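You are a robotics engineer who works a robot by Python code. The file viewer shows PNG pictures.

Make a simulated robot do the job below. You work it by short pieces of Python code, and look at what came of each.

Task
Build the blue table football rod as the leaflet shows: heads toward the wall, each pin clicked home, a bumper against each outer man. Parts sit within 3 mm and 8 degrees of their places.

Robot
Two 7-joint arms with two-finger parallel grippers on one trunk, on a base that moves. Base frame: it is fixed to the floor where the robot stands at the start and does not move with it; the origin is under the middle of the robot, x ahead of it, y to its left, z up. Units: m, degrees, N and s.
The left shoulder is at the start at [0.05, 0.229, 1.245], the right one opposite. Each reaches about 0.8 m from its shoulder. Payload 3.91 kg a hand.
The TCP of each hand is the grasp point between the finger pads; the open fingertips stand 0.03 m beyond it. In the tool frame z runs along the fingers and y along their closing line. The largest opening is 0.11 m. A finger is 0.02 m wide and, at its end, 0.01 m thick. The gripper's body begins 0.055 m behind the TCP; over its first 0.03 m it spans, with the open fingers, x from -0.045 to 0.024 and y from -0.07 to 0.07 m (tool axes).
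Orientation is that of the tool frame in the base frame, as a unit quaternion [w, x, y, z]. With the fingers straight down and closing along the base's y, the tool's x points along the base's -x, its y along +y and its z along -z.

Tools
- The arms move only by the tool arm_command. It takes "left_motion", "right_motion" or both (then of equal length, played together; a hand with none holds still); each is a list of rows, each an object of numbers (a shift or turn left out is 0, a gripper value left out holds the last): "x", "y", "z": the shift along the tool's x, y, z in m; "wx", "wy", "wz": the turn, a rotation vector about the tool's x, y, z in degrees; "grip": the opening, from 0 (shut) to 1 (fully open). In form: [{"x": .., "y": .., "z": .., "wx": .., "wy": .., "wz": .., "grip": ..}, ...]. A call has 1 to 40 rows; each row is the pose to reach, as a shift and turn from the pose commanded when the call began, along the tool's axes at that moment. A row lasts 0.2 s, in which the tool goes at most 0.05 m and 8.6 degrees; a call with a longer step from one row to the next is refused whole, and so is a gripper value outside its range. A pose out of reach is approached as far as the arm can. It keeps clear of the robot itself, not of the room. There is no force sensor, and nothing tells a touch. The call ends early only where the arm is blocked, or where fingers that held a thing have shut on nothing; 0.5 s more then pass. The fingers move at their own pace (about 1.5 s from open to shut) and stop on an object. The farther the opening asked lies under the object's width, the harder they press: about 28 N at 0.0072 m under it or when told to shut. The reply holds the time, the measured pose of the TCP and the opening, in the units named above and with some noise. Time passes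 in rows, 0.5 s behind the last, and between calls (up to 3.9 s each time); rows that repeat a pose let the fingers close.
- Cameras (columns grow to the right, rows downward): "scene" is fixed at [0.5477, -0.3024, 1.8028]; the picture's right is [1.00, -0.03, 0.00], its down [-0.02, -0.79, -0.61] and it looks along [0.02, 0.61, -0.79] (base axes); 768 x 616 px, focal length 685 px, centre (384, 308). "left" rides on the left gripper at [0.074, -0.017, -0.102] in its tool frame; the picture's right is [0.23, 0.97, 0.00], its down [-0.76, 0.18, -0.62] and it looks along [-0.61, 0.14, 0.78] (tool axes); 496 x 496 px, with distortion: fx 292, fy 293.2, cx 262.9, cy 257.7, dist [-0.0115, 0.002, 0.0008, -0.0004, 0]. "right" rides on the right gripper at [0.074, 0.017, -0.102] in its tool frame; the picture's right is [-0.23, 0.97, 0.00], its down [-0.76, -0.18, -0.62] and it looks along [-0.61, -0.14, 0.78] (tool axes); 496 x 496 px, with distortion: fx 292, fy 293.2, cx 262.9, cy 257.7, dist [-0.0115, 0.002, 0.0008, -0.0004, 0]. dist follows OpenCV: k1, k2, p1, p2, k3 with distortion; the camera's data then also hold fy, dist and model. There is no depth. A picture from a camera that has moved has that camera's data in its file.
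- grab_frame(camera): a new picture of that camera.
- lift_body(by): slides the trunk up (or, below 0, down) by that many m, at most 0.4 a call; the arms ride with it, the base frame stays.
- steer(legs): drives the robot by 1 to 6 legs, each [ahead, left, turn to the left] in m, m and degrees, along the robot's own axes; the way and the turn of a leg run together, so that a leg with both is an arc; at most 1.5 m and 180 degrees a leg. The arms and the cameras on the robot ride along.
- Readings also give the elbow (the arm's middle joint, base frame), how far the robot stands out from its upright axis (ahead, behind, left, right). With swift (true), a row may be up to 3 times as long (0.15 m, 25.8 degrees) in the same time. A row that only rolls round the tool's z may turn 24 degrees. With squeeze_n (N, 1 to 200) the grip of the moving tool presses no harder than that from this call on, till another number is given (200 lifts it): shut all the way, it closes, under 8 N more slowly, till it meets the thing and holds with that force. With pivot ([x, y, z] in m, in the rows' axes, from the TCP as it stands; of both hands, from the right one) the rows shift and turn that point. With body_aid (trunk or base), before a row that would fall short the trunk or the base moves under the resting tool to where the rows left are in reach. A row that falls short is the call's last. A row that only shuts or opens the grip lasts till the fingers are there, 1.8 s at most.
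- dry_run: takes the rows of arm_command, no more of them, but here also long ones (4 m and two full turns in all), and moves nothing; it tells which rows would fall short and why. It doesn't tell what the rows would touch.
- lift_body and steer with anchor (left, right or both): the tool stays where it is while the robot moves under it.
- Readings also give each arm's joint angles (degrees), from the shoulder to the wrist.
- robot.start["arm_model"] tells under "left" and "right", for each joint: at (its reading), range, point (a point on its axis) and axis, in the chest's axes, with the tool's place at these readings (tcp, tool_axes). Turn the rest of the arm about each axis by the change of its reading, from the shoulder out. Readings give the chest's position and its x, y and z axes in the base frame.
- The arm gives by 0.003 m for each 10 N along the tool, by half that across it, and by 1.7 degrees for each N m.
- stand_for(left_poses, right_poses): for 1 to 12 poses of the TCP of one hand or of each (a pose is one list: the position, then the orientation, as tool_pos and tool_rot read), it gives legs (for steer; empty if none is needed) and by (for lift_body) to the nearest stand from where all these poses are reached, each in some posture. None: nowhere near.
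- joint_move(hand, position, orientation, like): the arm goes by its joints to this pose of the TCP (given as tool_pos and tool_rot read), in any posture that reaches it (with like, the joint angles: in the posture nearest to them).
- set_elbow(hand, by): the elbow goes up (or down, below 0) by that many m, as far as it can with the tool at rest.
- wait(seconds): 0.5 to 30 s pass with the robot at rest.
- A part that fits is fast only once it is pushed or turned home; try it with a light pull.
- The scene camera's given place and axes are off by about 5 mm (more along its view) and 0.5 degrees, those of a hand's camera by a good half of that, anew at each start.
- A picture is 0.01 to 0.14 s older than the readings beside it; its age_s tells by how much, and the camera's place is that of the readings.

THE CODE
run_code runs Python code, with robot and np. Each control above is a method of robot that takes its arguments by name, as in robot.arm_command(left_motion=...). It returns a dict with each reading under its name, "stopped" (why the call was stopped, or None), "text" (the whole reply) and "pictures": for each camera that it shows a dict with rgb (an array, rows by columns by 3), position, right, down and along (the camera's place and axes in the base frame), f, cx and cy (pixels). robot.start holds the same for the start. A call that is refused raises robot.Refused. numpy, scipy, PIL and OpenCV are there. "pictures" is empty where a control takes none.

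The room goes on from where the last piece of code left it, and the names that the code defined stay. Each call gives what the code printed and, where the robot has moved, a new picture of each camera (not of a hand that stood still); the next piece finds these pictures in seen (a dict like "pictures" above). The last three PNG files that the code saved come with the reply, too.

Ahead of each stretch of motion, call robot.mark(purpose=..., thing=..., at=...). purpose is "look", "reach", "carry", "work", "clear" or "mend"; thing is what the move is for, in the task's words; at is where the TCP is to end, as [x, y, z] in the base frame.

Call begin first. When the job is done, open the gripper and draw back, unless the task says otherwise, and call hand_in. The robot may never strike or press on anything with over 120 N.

Request:
begin()

```text
The code runs in /workdir/runs/start0.
clock: 0.0
left_tool_pos: [0.3102, 0.45, 1.1379]
left_tool_rot: [0.0, 0.0, 1.0, -0.001]
left_finger_gap: 0.11
left_joint angles: [32.3, 107.6, -26.9, 117.3, 106.2, -89.0, 18.5]
left_elbow: [0.0175, 0.525, 1.3229]
right_tool_pos: [0.4173, 0.0168, 1.095]
right_tool_rot: [0.0, 0.0, 1.0, -0.001]
right_finger_gap: 0.1098
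right_joint angles: [89.3, 12.1, -82.1, 94.6, 89.9, -97.8, 82.4]
right_elbow: [0.3572, -0.2759, 1.2439]
trunk travel left (down, up): [-0.465, 0.038]
robot x, y, heading: [0.0, 0.0005, 0.0]
stands out: [0.461, 0.295, 0.592, 0.33]
chest position: [0.0001, 0.0003, 1.2442]
chest axes: [[1.0, 0.0, 0.0], [0.0, 1.0, 0.0], [0.0, 0.0, 1.0]]
at 0 s; pictures: scene, right, left
```

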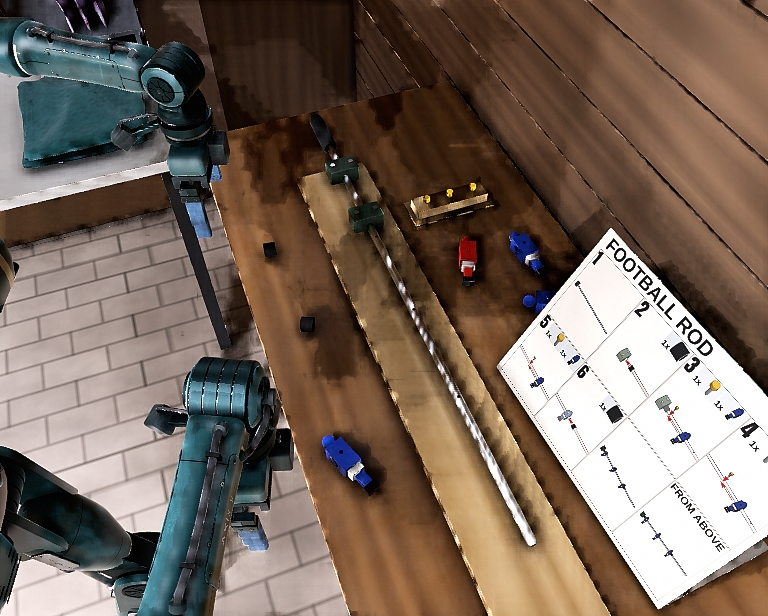

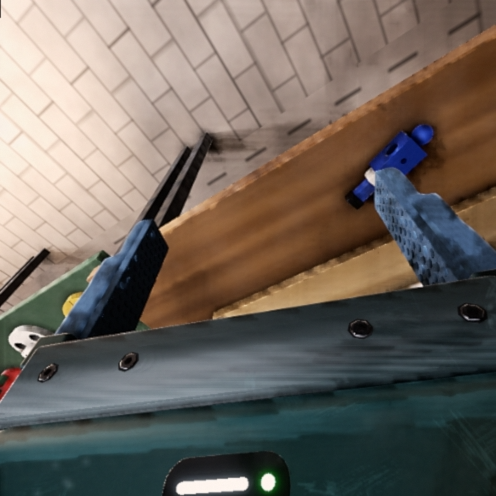

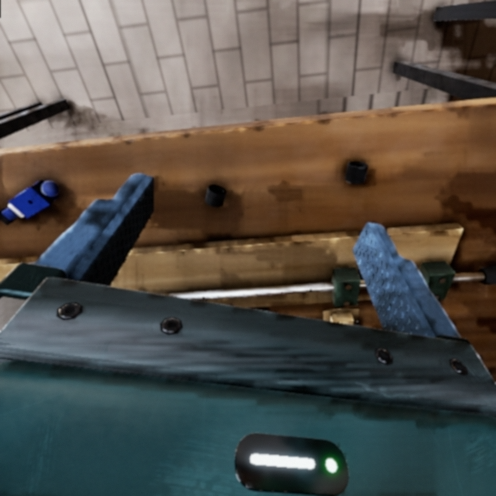

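```python
from PIL import Image
import cv2, os
print(os.getcwd())
print(robot.start.keys())
P=robot.start['pictures']
for k,v in P.items():
    print(k,{a:(b if a!='rgb' else b.shape) for a,b in v.items()})
def crop(img,box,s,name):
    im=Image.fromarray(img).crop(box); im=im.resize((int(im.width*s),int(im.height*s)),Image.LANCZOS); im.save(name)
crop(P['scene']['rgb'],(490,220,768,616),3.5,'a.png')
crop(P['scene']['rgb'],(250,90,570,350),4,'b.png')
print(robot.start['arm_model'])
print(robot.start['text'])
```

```text
/workdir/runs/start0
dict_keys(['stopped', 'text', 'clock', 'left_tool_pos', 'left_tool_rot', 'left_finger_gap', 'left_joint angles', 'left_elbow', 'right_tool_pos', 'right_tool_rot', 'right_finger_gap', 'right_joint angles', 'right_elbow', 'trunk travel left (down, up)', 'robot x, y, heading', 'stands out', 'chest position', 'chest axes', 'pictures', 'arm_model'])
scene {'position': array([ 0.5477, -0.3024,  1.8028]), 'right': array([ 0.9996, -0.0293,  0.    ]), 'down': array([-0.0231, -0.7886, -0.6145]), 'along': array([ 0.018 ,  0.6143, -0.7889]), 'f': 684.7, 'cx': 384.0, 'cy': 308.0, 'age_s': 0.016, 'rgb': (616, 768, 3)}
right {'position': array([0.3425, 0.0352, 1.1964]), 'right': array([ 2.275e-01,  9.737e-01, -8.000e-04]), 'down': array([ 0.7612, -0.1773,  0.6237]), 'along': array([ 0.6073, -0.1425, -0.7817]), 'f': 292.0, 'cx': 262.9, 'cy': 257.7, 'fy': 293.2, 'dist': array([-0.0115,  0.002 ,  0.0008, -0.0004,  0.    ]), 'model': 'radial', 'age_s': 0.015, 'rgb': (496, 496, 3)}
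left {'position': array([0.236 , 0.4327, 1.2369]), 'right': array([-0.2292,  0.9734, -0.001 ]), 'down': array([0.7607, 0.1797, 0.6237]), 'along': array([ 0.6072,  0.1422, -0.7817]), 'f': 292.0, 'cx': 262.9, 'cy': 257.7, 'fy': 293.2, 'dist': array([-0.0115,  0.002 ,  0.0008, -0.0004,  0.    ]), 'model': 'radial', 'age_s': 0.02, 'rgb': (496, 496, 3)}
{'left': {'at': [32.33, 107.61, -26.89, 117.3, 106.23, -88.97, 18.45], 'range': [[-66.0, 170.0], [-23.0, 147.0], [-147.0, 147.0], [2.0, 144.0], [-164.0, 164.0], [-115.0, 115.0], [-172.0, 172.0]], 'point': [[0.05, 0.1646, 0.0], [0.05, 0.229, 0.0], [0.035, 0.3176, 0.0238], [0.0195, 0.5272, 0.0815], [0.1168, 0.5151, 0.0854], [0.3103, 0.4508, 0.0819], [0.3103, 0.4507, 0.0269]], 'axis': [[0.0, -1.0, 0.0], [0.845, 0.0, 0.5348], [0.1618, -0.9532, -0.2556], [0.0724, 0.2698, -0.9602], [-0.9488, 0.3155, 0.0171], [-0.3156, -0.9489, 0.0007], [-0.0005, 0.0009, 1.0]], 'slides': [False, False, False, False, False, False, False], 'tcp': [0.3104, 0.4506, -0.1081], 'tool_axes': [[-1.0, -0.001, -0.0005], [-0.001, 1.0, -0.0009], [0.0005, -0.0009, -1.0]]}, 'right': {'at': [89.28, 12.13, -82.05, 94.63, 89.93, -97.83, 82.44], 'range': [[-66.0, 170.0], [-23.0, 147.0], [-147.0, 147.0], [2.0, 144.0], [-164.0, 164.0], [-115.0, 115.0], [-172.0, 172.0]], 'point': [[0.05, -0.1646, 0.0], [0.05, -0.229, 0.0], [0.1409, -0.2485, -0.0011], [0.3572, -0.2748, -0.0011], [0.3896, -0.1831, 0.012], [0.4162, 0.0172, 0.0397], [0.4162, 0.0172, -0.0153]], 'axis': [[0.0, -1.0, 0.0], [-0.0125, 0.0, -0.9999], [0.9776, -0.2102, -0.0123], [-0.0166, -0.1352, 0.9907], [0.1303, 0.9821, 0.1362], [0.9913, -0.1315, 0.0], [0.0, 0.0, -1.0]], 'slides': [False, False, False, False, False, False, False], 'tcp': [0.4162, 0.0172, -0.1503], 'tool_axes': [[-1.0, 0.0, 0.0], [0.0, 1.0, 0.0],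 [0.0, 0.0, -1.0]]}}
clock: 0.0
left_tool_pos: [0.3102, 0.45, 1.1379]
left_tool_rot: [0.0, 0.0, 1.0, -0.001]
left_finger_gap: 0.11
left_joint angles: [32.3, 107.6, -26.9, 117.3, 106.2, -89.0, 18.5]
left_elbow: [0.0175, 0.525, 1.3229]
right_tool_pos: [0.4173, 0.0168, 1.095]
right_tool_rot: [0.0, 0.0, 1.0, -0.001]
right_finger_gap: 0.1098
right_joint angles: [89.3, 12.1, -82.1, 94.6, 89.9, -97.8, 82.4]
right_elbow: [0.3572, -0.2759, 1.2439]
trunk travel left (down, up): [-0.465, 0.038]
robot x, y, heading: [0.0, 0.0005, 0.0]
stands out: [0.461, 0.295, 0.592, 0.33]
chest position: [0.0001, 0.0003, 1.2442]
chest axes: [[1.0, 0.0, 0.0], [0.0, 1.0, 0.0], [0.0, 0.0, 1.0]]
at 0 s; pictures: a.png, b.png
```

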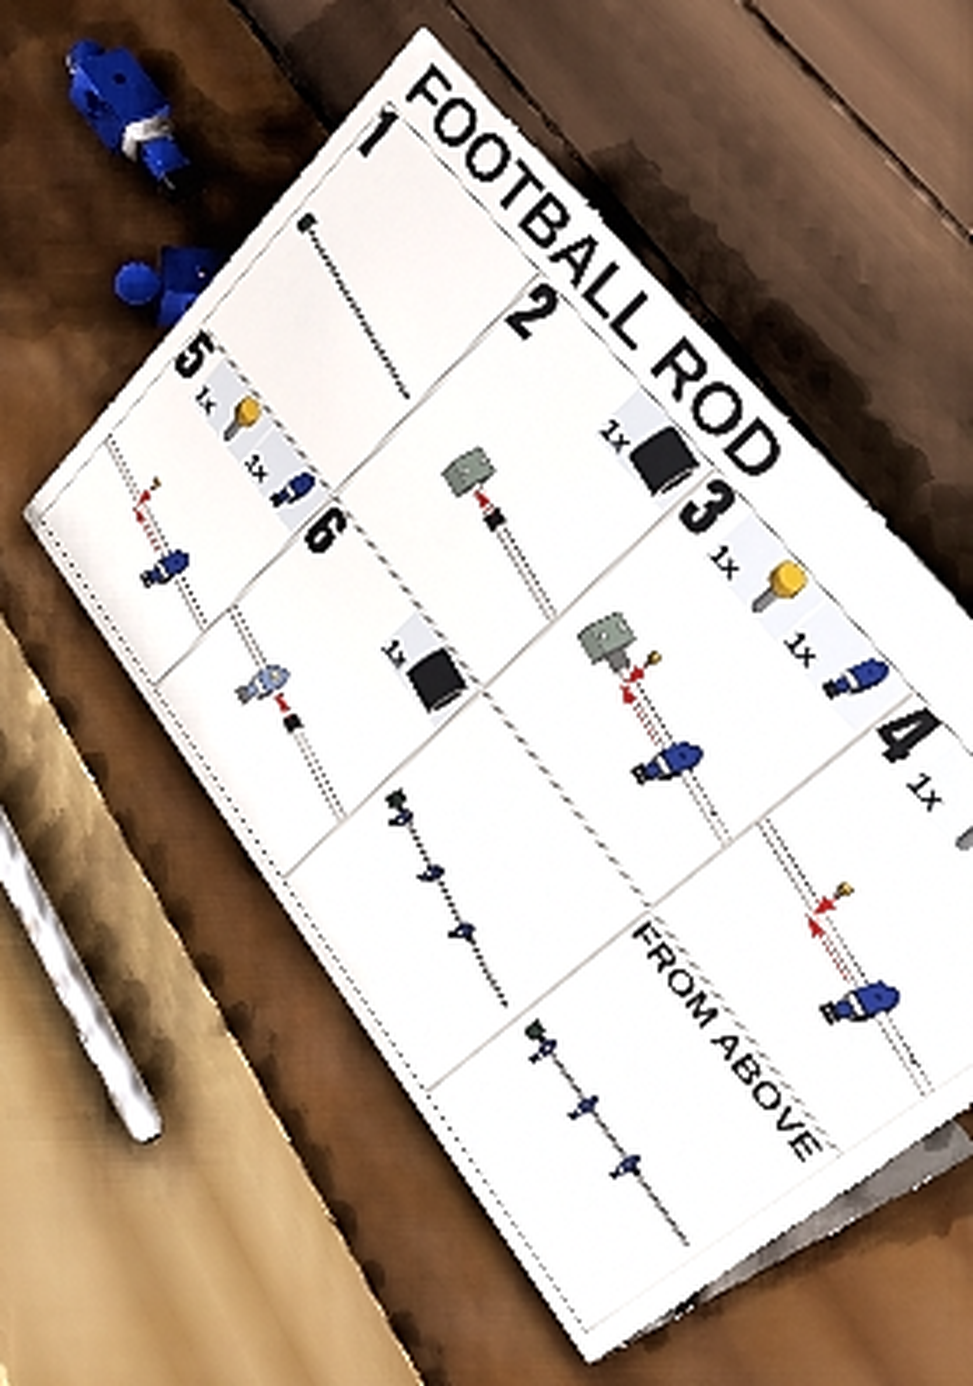

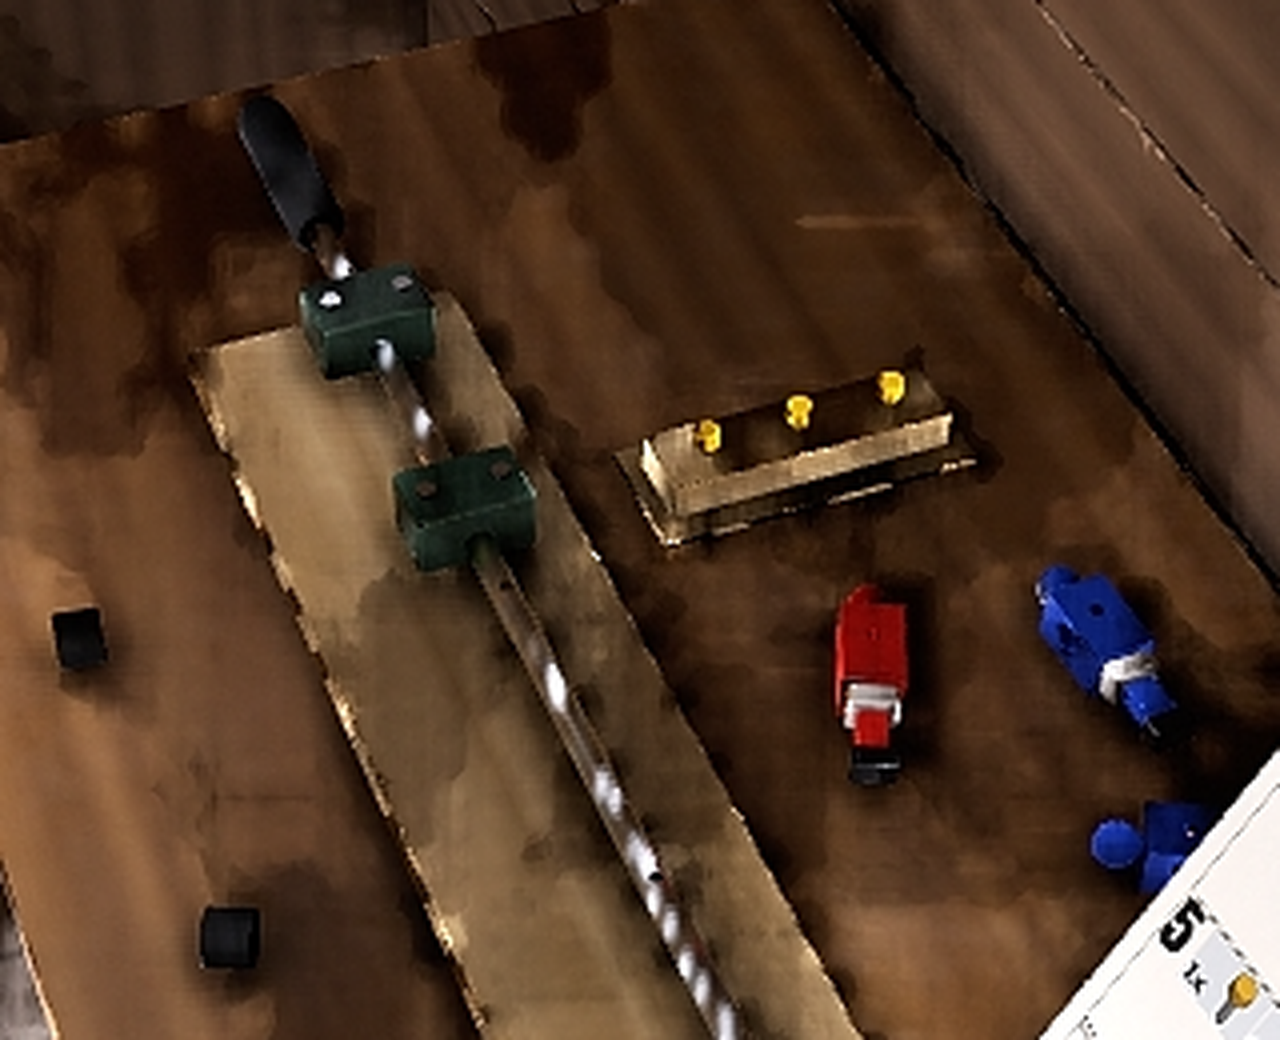

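```python
from scipy.spatial.transform import Rotation as Rot
import pickle
def grab(cam,n=1):
    ims=[]
    for i in range(n):
        r=robot.grab_frame(camera=cam)
        p=r['pictures'][cam]; ims.append(p['rgb'].astype(float))
    p=dict(p); p['rgb']=np.clip(np.mean(ims,0),0,255).astype(np.uint8); p['sd']=np.std(ims,0).mean()
    return p,r
S0,r=grab('scene',6)
print(S0['sd'], r['text'])
L0,_=grab('left',4); R0,_=grab('right',4)
print(L0['sd'],R0['sd'],L0['position'],R0['position'])
def crop(img,box,s,name,gamma=1.0):
    a=(255*(img/255.)**gamma).astype(np.uint8)
    im=Image.fromarray(a).crop(box); im=im.resize((int(im.width*s),int(im.height*s)),Image.BICUBIC); im.save(name)
crop(S0['rgb'],(300,300,600,616),4,'a.png',0.7)
crop(L0['rgb'],(0,100,496,400),3,'b.png',0.7)
crop(R0['rgb'],(296,80,496,300),5,'c.png',0.7)
```

```text
0.6755500300785849 taken
2.5637046172309623 3.5203923009449807 [0.236  0.4327 1.2369] [0.3425 0.0352 1.1964]
at 0 s; pictures: a.png, b.png, c.png
```

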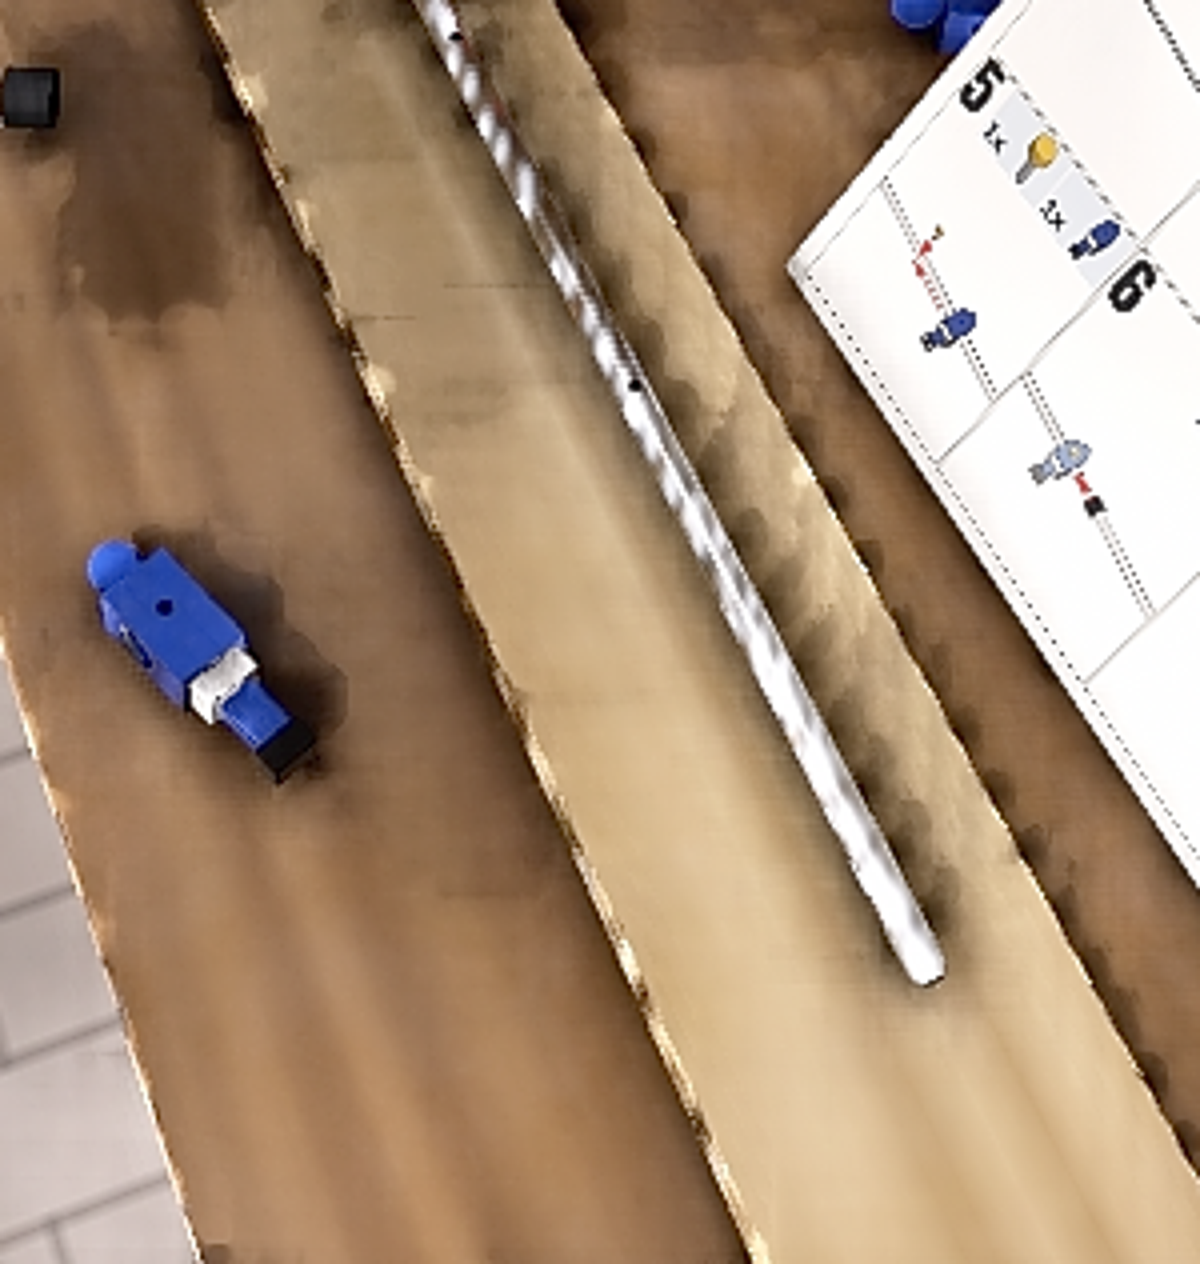

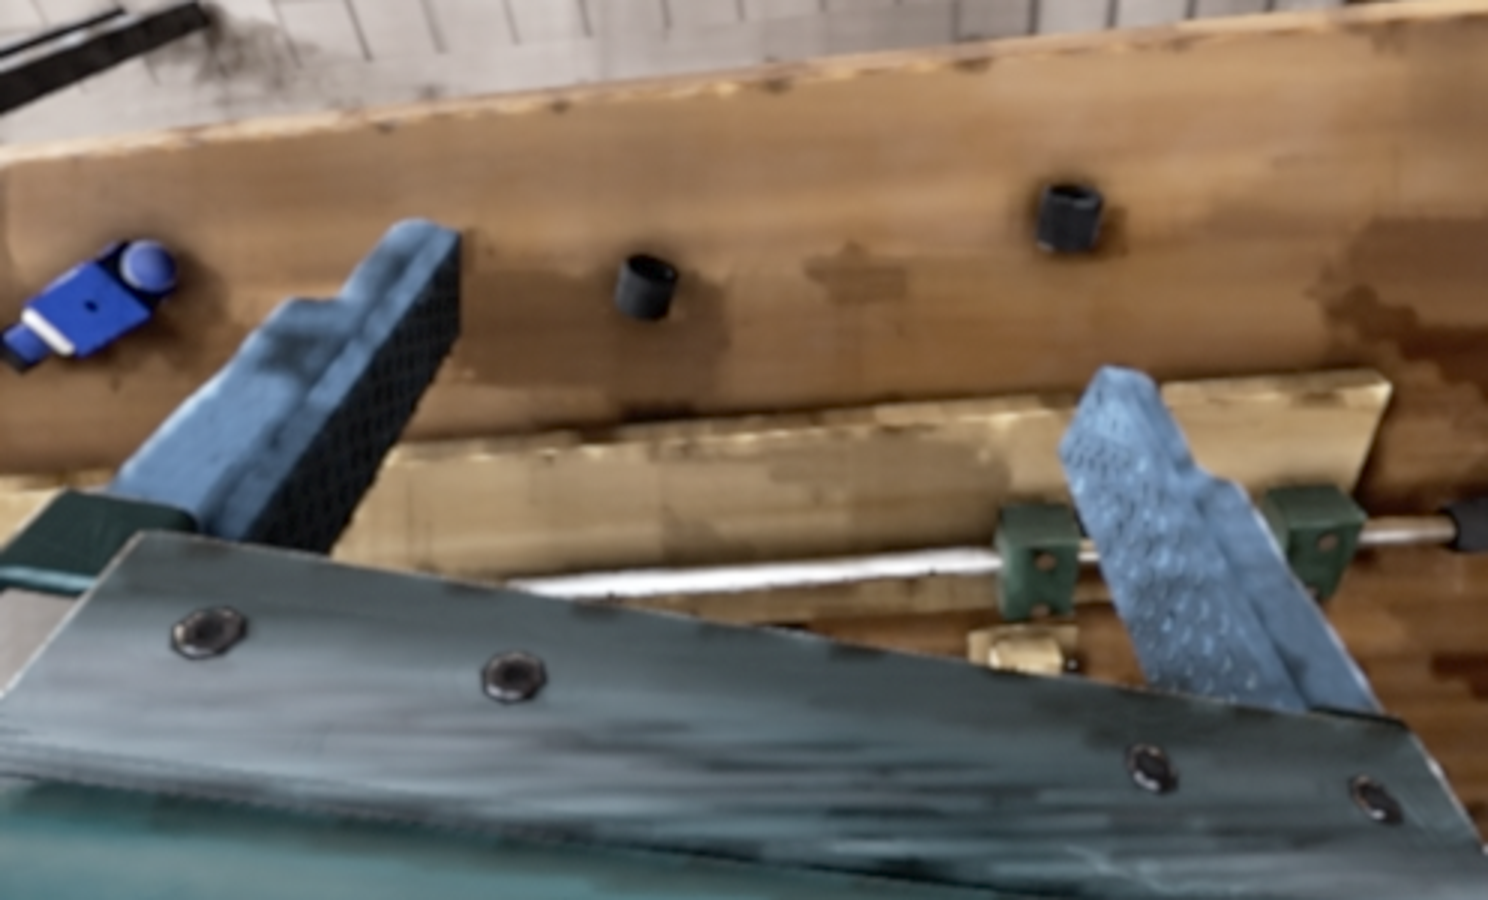

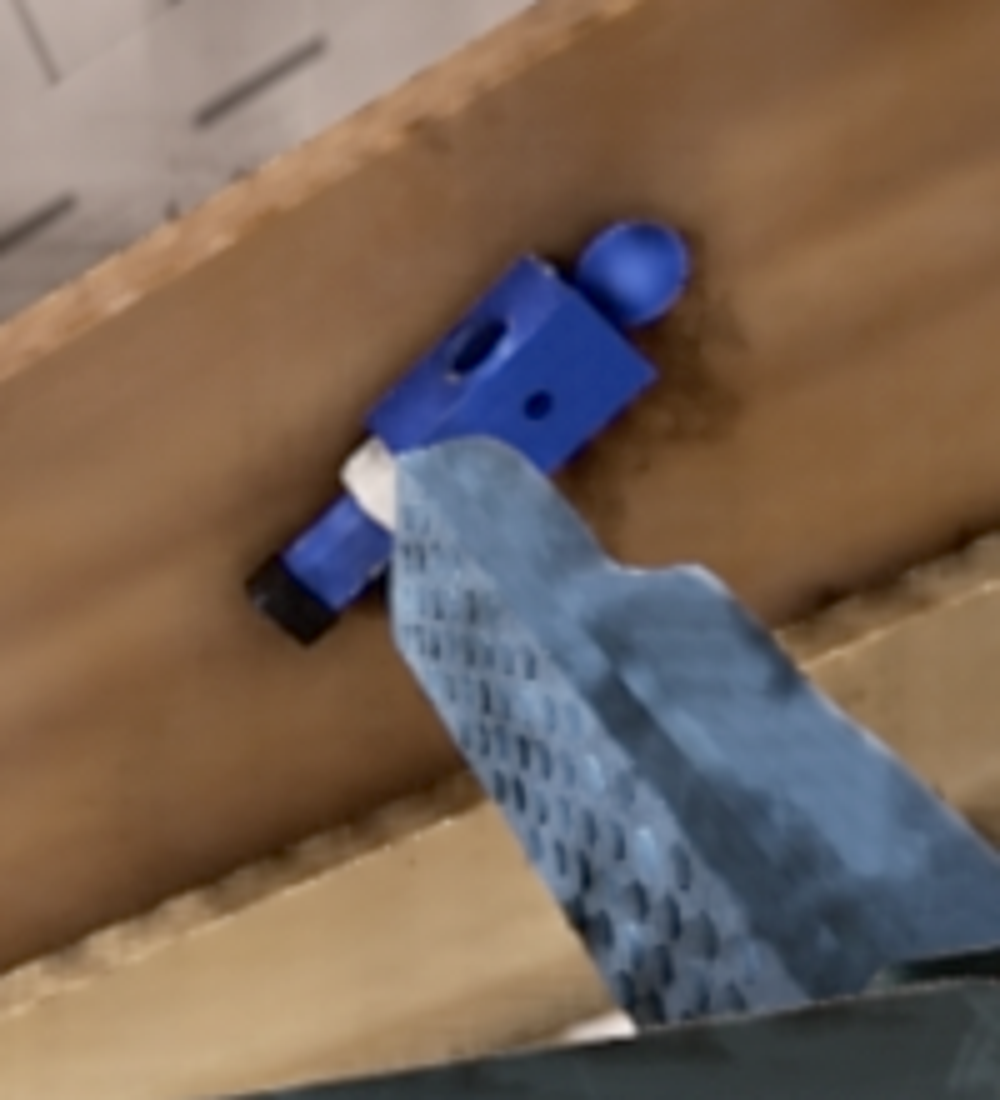

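```python
np.set_printoptions(precision=4,suppress=True,linewidth=150)
def camR(p):
    M=np.array([p['right'],p['down'],p['along']],float).T
    u,s,vt=np.linalg.svd(M); return u@vt
def KD(p):
    K=np.array([[p['f'],0,p['cx']],[0,p.get('fy',p['f']),p['cy']],[0,0,1.]]); D=np.array(p.get('dist',np.zeros(5)),float); return K,D
def ray(p,uv):
    K,D=KD(p); x=cv2.undistortPoints(np.array([[uv]],float),K,D)[0,0]
    d=camR(p)@np.array([x[0],x[1],1.]); return np.array(p['position'],float),d/np.linalg.norm(d)
def proj(p,X):
    K,D=KD(p); X=np.atleast_2d(X); Xc=(X-p['position'])@camR(p)
    return cv2.projectPoints(Xc,np.zeros(3),np.zeros(3),K,D)[0][:,0].squeeze()
def onz(p,uv,z):
    o,d=ray(p,uv); return o+d*(z-o[2])/d[2]
def tri(obs):
    A=np.zeros((3,3));b=np.zeros(3)
    for p,uv in obs:
        o,d=ray(p,uv); M=np.eye(3)-np.outer(d,d); A+=M;b+=M@o
    X=np.linalg.solve(A,b)
    return X,[np.round(proj(p,X)-uv,1) for p,uv in obs]
print('man hole',tri([(S0,(341.2,451.8)),(R0,(403.6,161)),(L0,(31.3,202))]))
print('man hole',tri([(R0,(403.6,161)),(L0,(31.3,202))]))
print('man head',tri([(S0,(328.5,441.5)),(R0,(422.6,134.6)),(L0,(49.5,189))]))
print('b1',tri([(S0,(307.5,324.3)),(L0,(215.3,195.7))]))
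print('b2',tri([(S0,(269.8,249.6)),(L0,(356.3,172.6))]))
print('screw',tri([(S0,(356.6,212.2)),(L0,(348.6,287.4))]))
print('screw',tri([(S0,(332.5,164.7)),(L0,(442.3,280.7))]))
print('board corner',tri([(S0,(298,177.7)),(L0,(463,224))]))
crop(S0['rgb'],(400,160,580,330),7,'a.png',0.6)
crop(S0['rgb'],(250,230,330,345),10,'b.png',0.5)
crop(S0['rgb'],(300,100,450,330),6,'c.png',0.6)
```

```text
man hole (array([0.4974, 0.16  , 0.8689]), [array([-0.1, -2.5]), array([-3.3,  1.5]), array([ 0.2, -1.1])])
man hole (array([0.4955, 0.1624, 0.8729]), [array([0.2, 0.7]), array([-0.1, -0.6])])
man head (array([0.4768, 0.1827, 0.8587]), [array([-0.4, -2.5]), array([-3.7,  2.4]), array([ 0.3, -1.2])])
b1 (array([0.4378, 0.4083, 0.8517]), [array([ 1. , -0.9]), array([-0.7, -1.5])])
b2 (array([0.3593, 0.5922, 0.8473]), [array([ 1.2, -1.6]), array([-1.2, -2.5])])
screw (array([0.5248, 0.6397, 0.896 ]), [array([ 0.7, -2.2]), array([-1.7, -2.2])])
screw (array([0.4762, 0.7766, 0.8973]), [array([ 0.2, -2.4]), array([-2.6, -2.1])])
board corner (array([0.4008, 0.7944, 0.8449]), [array([ 0.1, -0.6]), array([-0.7, -0.6])])
at 0 s; pictures: a.png, b.png, c.png
```

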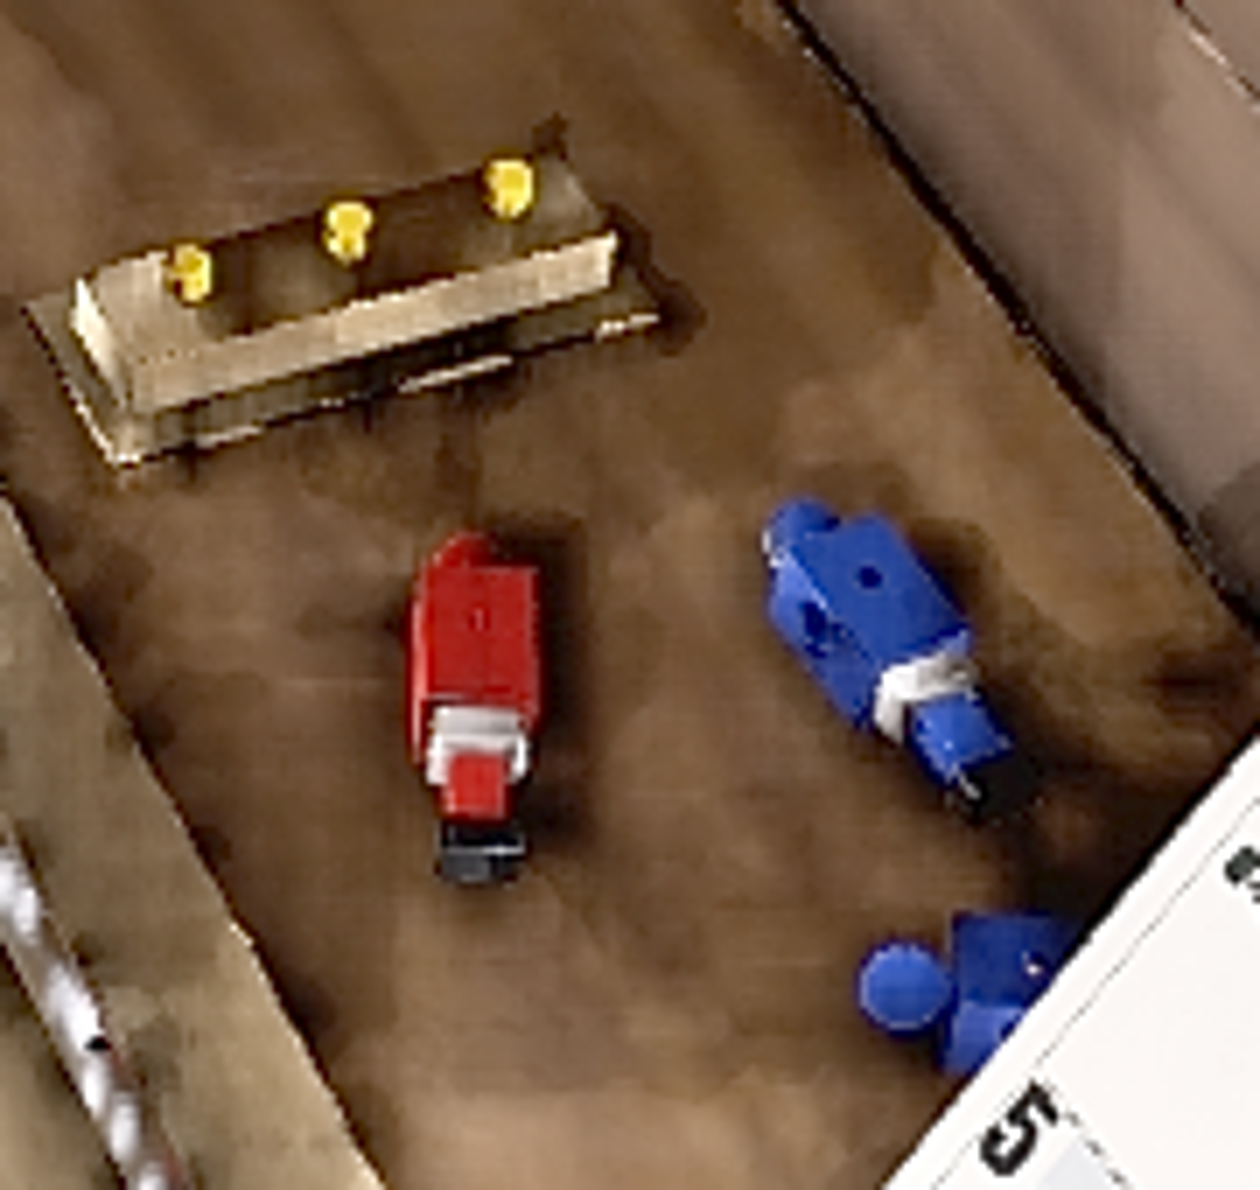

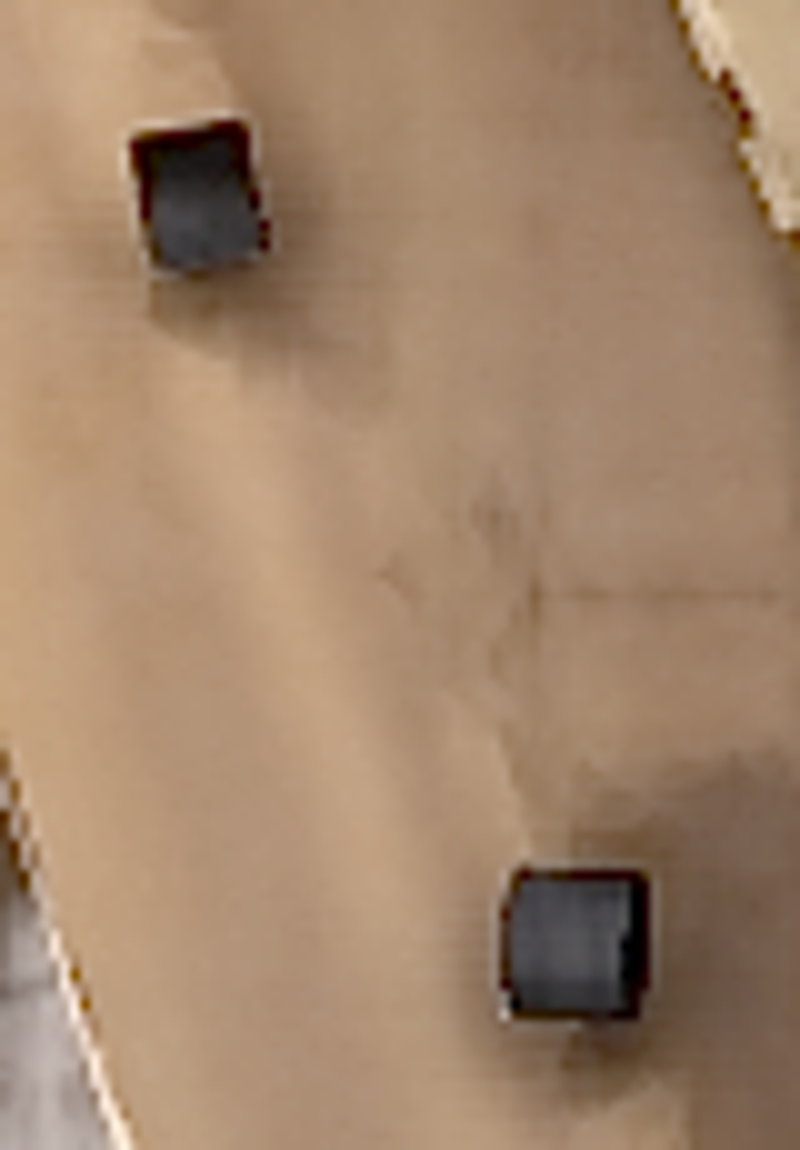

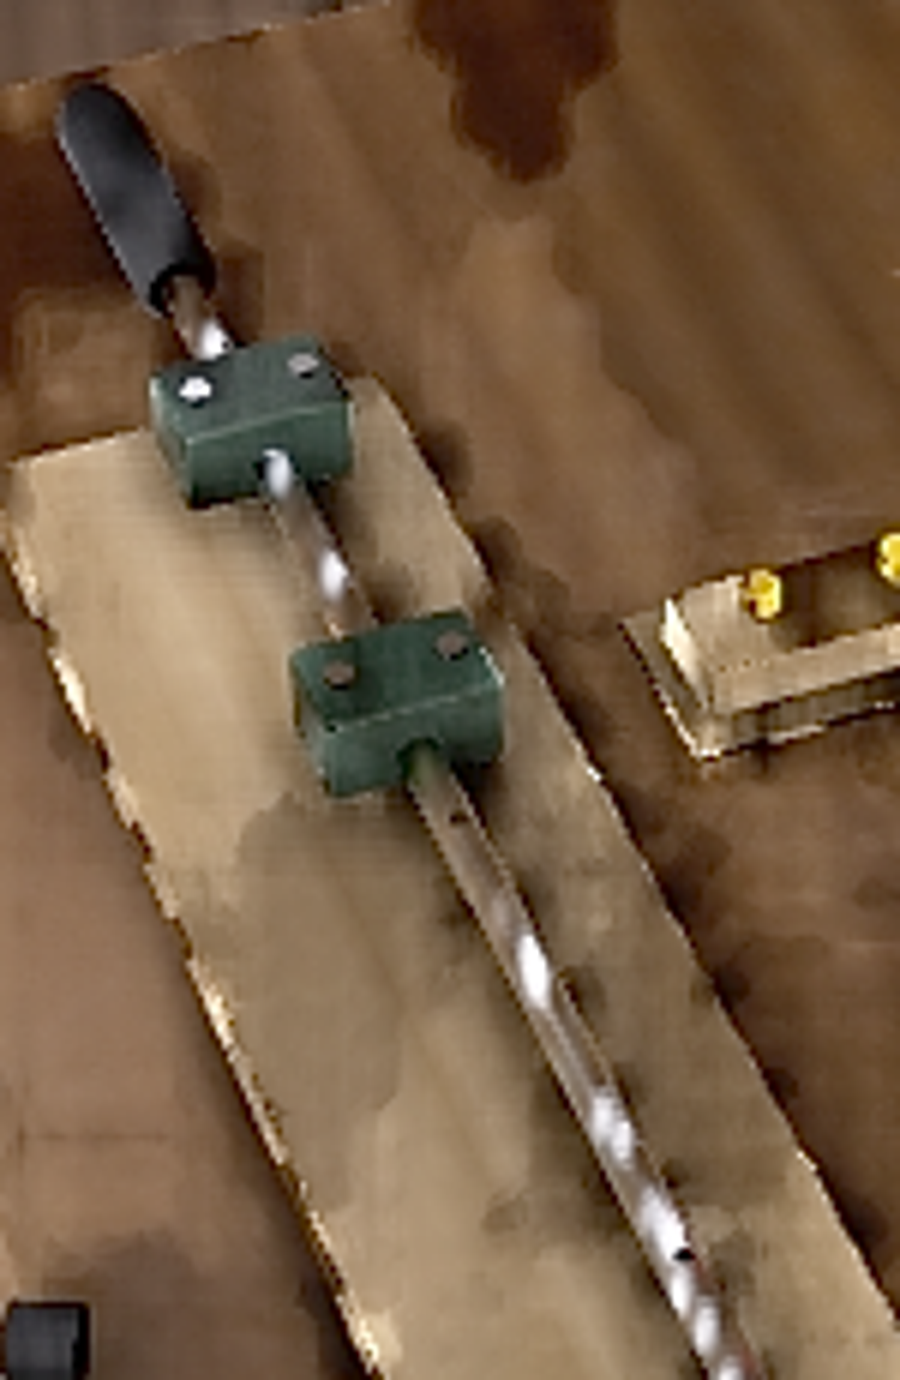

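```python
for n,uv,z in [('hole1',(376.3,236.3),.883),('hole2',(414,309),.883),('hole3',(458.7,396.2),.883),('tip',(532,543.5),.875),('blockexit',(371,227.5),.875),
 ('pinA',(427.3,197.5),.89),('pinB',(449.8,191.5),.89),('pinC',(473,185.3),.89),('man2',(524.2,242.3),.87),('man2head',(514.5,237),.855),('man2foot',(541,273),.855),('red',(468.3,248),.87),('man3head',(529,301),.855),('man3',(547.5,298),.87),
 ('man1',(341.2,451.8),.87),('man1foot',(371.5,488),.862),('leafL',(497,366),.84),('leafB',(658,609),.84),('wall1',(444,82),.84),('wall2',(580,250),.84),('edge1',(213,190),.84),('edge2',(349,612),.84),('boardL1',(298,177.7),.848),('boardL2',(489,614),.848),('boardR1',(362,163),.848),('boardR2',(610,612),.848)]:
    print(n,onz(S0,uv,z))
def topdown(p,z,x0,x1,y0,y1,s,name,gamma=.7):
    ys=np.arange(y1,y0,-1/s); xs=np.arange(x1,x0,-1/s)
    Y,X=np.meshgrid(ys,xs); pts=np.c_[X.ravel(),Y.ravel(),np.full(X.size,z)]
    uv=proj(p,pts).reshape(X.shape+(2,)).astype(np.float32)
    im=cv2.remap(p['rgb'],uv[...,0],uv[...,1],cv2.INTER_CUBIC)
    im=(255*(im/255.)**gamma).astype(np.uint8)
    Image.fromarray(im).save(name)
topdown(S0,.85,0.2,1.2,-0.3,1.0,1000,'a.png')
src=np.float32([[611,228],[768+45,228+205],[658,609],[497,366]])
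crop(S0['rgb'],(590,420,720,600),7,'b.png',1)
crop(S0['rgb'],(600,330,768,540),6,'c.png',1)
```

```text
hole1 [0.5594 0.5826 0.883 ]
hole2 [0.6196 0.4101 0.883 ]
hole3 [0.6792 0.2374 0.883 ]
tip [0.7574 0.0099 0.875 ]
blockexit [0.55   0.6136 0.875 ]
pinA [0.6601 0.6765 0.89  ]
pinB [0.7051 0.6921 0.89  ]
pinC [0.7522 0.7085 0.89  ]
man2 [0.8351 0.5716 0.87  ]
man2head [0.8234 0.6    0.855 ]
man2foot [0.8585 0.5082 0.855 ]
red [0.7293 0.5602 0.87  ]
man3head [0.8261 0.4438 0.855 ]
man3 [0.8551 0.4377 0.87  ]
man1 [0.4976 0.1554 0.87  ]
man1foot [0.5414 0.1009 0.862 ]
leafL [0.7549 0.3188 0.84  ]
leafB [ 0.9185 -0.0698  0.84  ]
wall1 [0.7337 1.1301 0.84  ]
wall2 [0.9477 0.5765 0.84  ]
edge1 [0.2268 0.7654 0.84  ]
edge2 [ 0.5084 -0.0615  0.84  ]
boardL1 [0.4011 0.7889 0.848 ]
boardL2 [ 0.6922 -0.0714  0.848 ]
boardR1 [0.5343 0.8313 0.848 ]
boardR2 [ 0.8514 -0.0736  0.848 ]
at 0 s; pictures: a.png, b.png, c.png
```

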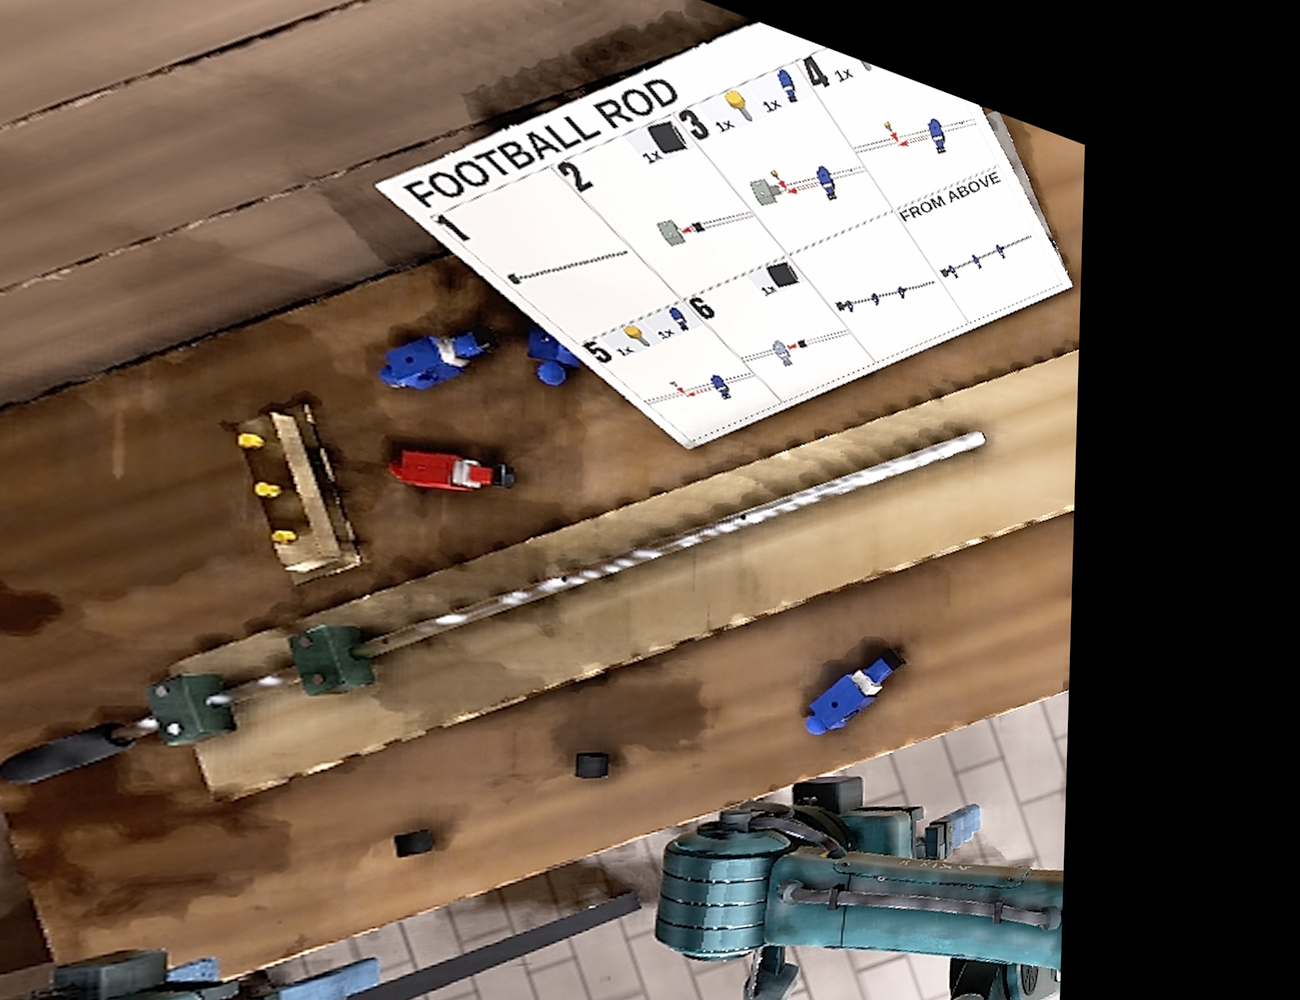

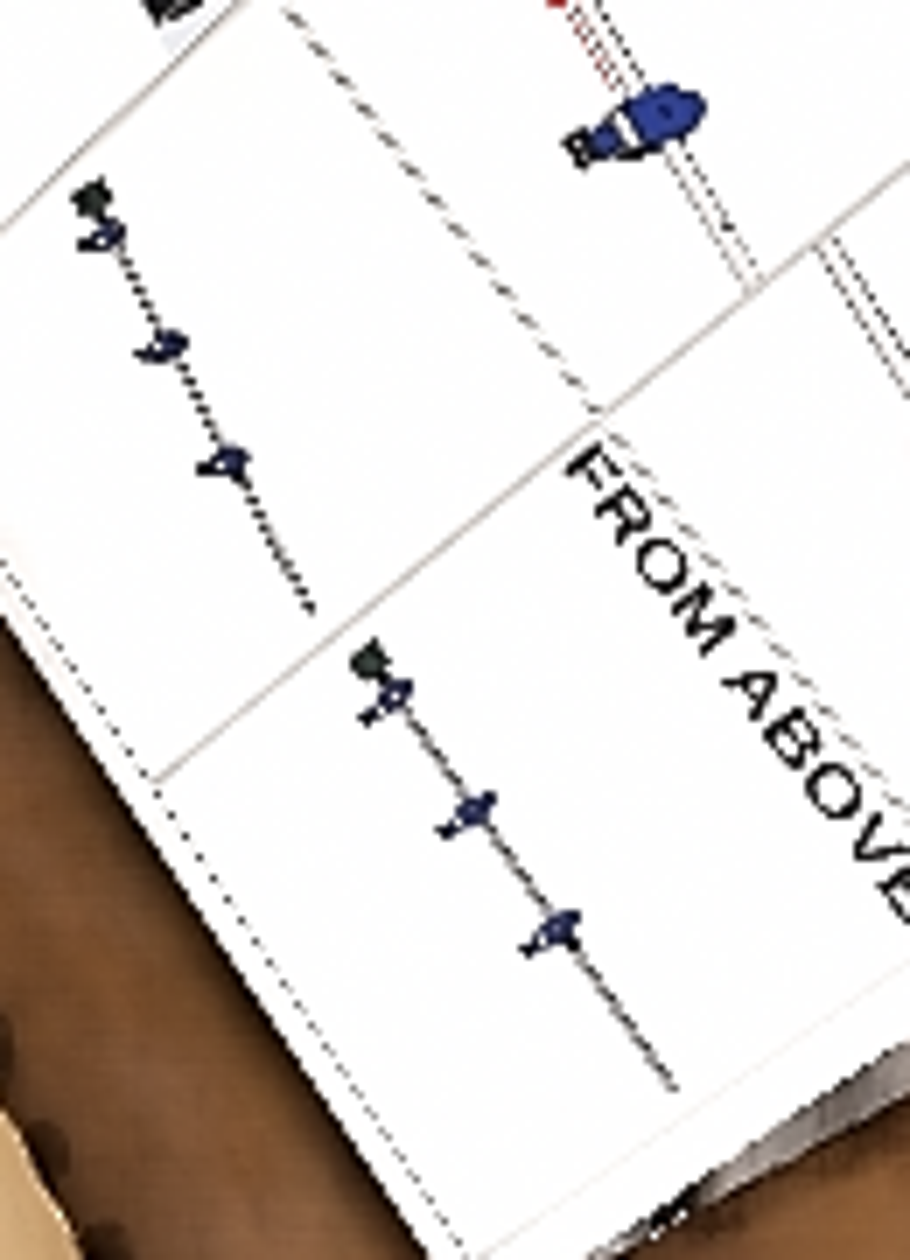

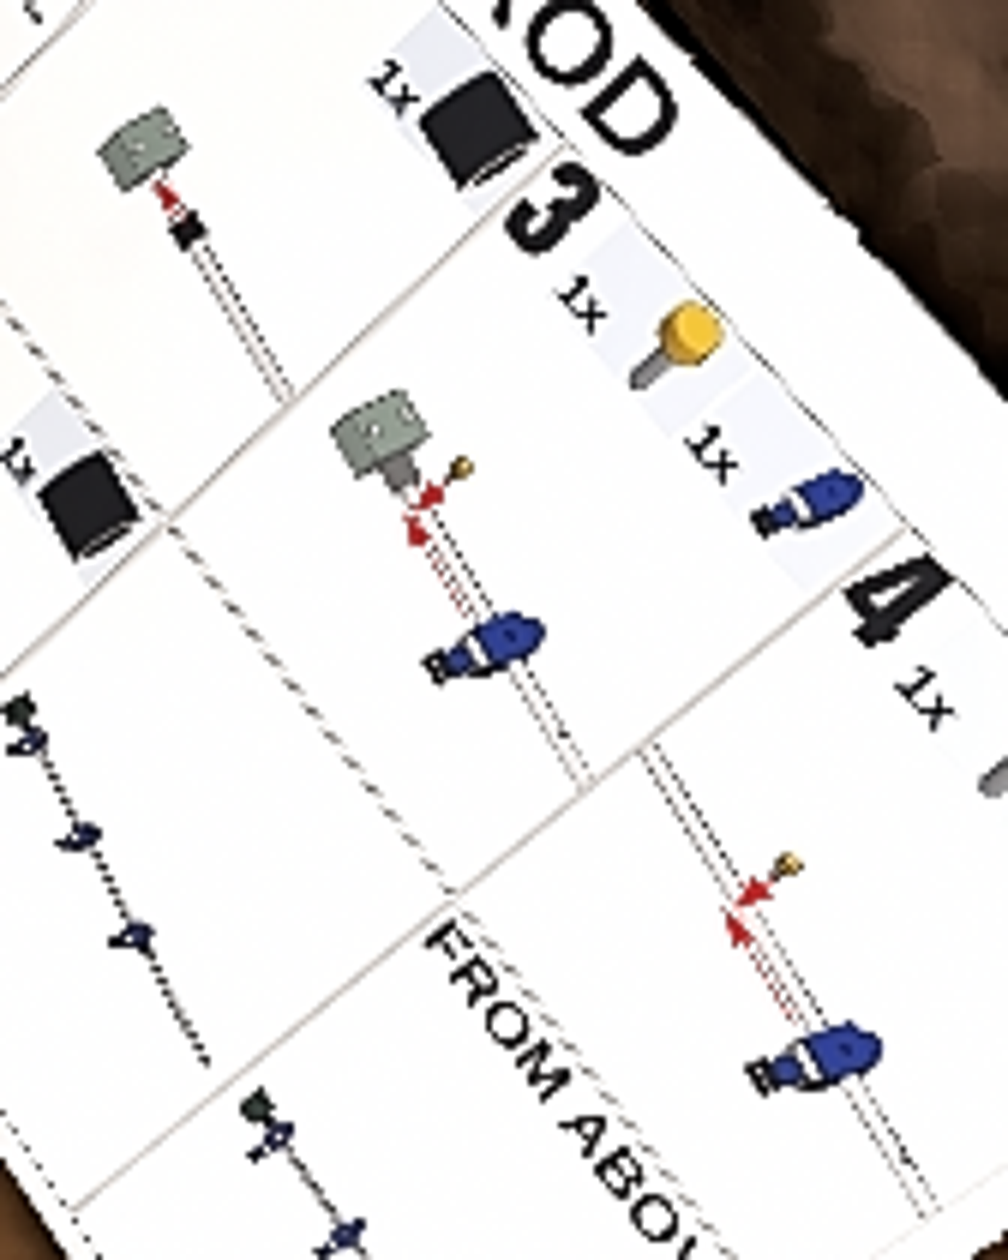

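```python
th=np.radians(19.2); N=np.array([np.cos(th),np.sin(th),0]); U=np.array([-np.sin(th),np.cos(th),0]); Z=np.array([0,0,1.])
def nu(X): X=np.array(X); return np.array([X@N,X@U,X[2]])
def W(n,u,z): return n*N+u*U+z*Z
def onplane(p,uv,P0,nn):
    o,d=ray(p,uv); return o+d*((P0-o)@nn)/(d@nn)
for zz in (.84,.85):
    BL=onz(S0,(497,366),zz); TL=onplane(S0,(611,228),BL,U); print(nu(BL),nu(TL),nu(onz(S0,(658,609),zz)))
def q2R(q): return Rot.from_quat([q[1],q[2],q[3],q[0]]).as_matrix()
def R2q(R): q=Rot.from_matrix(R).as_quat(); return [float(q[3]),float(q[0]),float(q[1]),float(q[2])]
st=robot.start
Rl=q2R(st['left_tool_rot']); pl=np.array(st['left_tool_pos'])
for uv in [(45,278),(468,343)]:
    X=onplane(L0,uv,pl+Rl@[0,0,-.055],Rl[:,2]); print('body corner',Rl.T@(X-pl))
for uv in [(153.5,177.5),(131,175),(153.5,210),(367,222.5),(385,225),(353,250)]:
    X=onplane(L0,uv,pl+Rl@[0,0,.03],Rl[:,2]); print('tip',Rl.T@(X-pl))
def Rdown(yaw,tilt=0):
    # yaw: heading of tool -x ; tilt>0: fingers point forward (toward -x tool)
    return Rot.from_euler('z',yaw,degrees=True).as_matrix()@Rot.from_euler('y',-tilt,degrees=True).as_matrix()@np.diag([-1.,1,-1])
def pose(p,R): return [float(a) for a in p]+R2q(R)
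print(Rdown(0,20))
tests={'m2':[pose([.843,.551,.875],Rdown(111))],'m3':[pose([.877,.438,.875],Rdown(180))],'pin':[pose([.752,.708,.91],Rdown(19))],
 'rod':[pose(W(.70,-.28,.89),Rdown(19.2)),pose(W(.70,.37,.89),Rdown(19.2))]}
tests['all']=sum(tests.values(),[])
for k,v in tests.items():
    for h in ('left','right'):
        try:
            r=robot.stand_for(**{h+'_poses':v}); print(k,h,r['text'])
        except Exception as e: print(k,h,e)
crop(S0['rgb'],(0,0,300,300),4,'a.png',.7); crop(S0['rgb'],(0,316,320,616),4,'b.png',.7)
```

```text
[0.8178 0.0528 0.84  ] [0.955  0.0528 1.1169] [ 0.8444 -0.368   0.84  ]
[0.8136 0.0474 0.85  ] [0.9494 0.0474 1.124 ] [ 0.84  -0.369  0.85 ]
body corner [ 0.0247 -0.0516 -0.055 ]
body corner [ 0.0251  0.0475 -0.055 ]
tip [ 0.0086 -0.0541  0.03  ]
tip [ 0.0075 -0.0643  0.03  ]
tip [-0.0089 -0.0541  0.03  ]
tip [0.0089 0.0533 0.03  ]
tip [0.0096 0.0631 0.03  ]
tip [-0.0093  0.0536  0.03  ]
[[-0.9397  0.      0.342 ]
 [ 0.      1.      0.    ]
 [-0.342   0.     -0.9397]]
m2 left legs: [[0.225, 0.225, 0.0], [0.0, 0.0, -60.0]]
by: -0.3
m2 right legs: [[0.225, 0.225, 0.0], [0.0, 0.0, 90.0]]
by: -0.3
m3 left legs: [[0.225, 0.15, 0.0], [0.0, 0.0, -60.0]]
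by: -0.1
m3 right legs: [[0.225, 0.225, 0.0], [0.0, 0.0, 90.0]]
by: -0.3
pin left legs: [[0.15, 0.3, 0.0], [0.0, 0.0, -30.0]]
by: -0.1
pin right legs: [[0.075, 0.525, 0.0], [0.0, 0.0, 90.0]]
by: 0.0
rod left legs: [[0.225, 0.0, 0.0], [0.0, 0.0, -15.0]]
by: -0.1
rod right legs: [[0.15, 0.225, 0.0], [0.0, 0.0, 60.0]]
by: 0.0
all left legs: [[0.225, 0.225, 0.0], [0.0, 0.0, -60.0]]
by: -0.3
all right legs: [[0.225, 0.225, 0.0], [0.0, 0.0, 90.0]]
by: -0.3
at 0 s; pictures: scene, a.png, b.png
```

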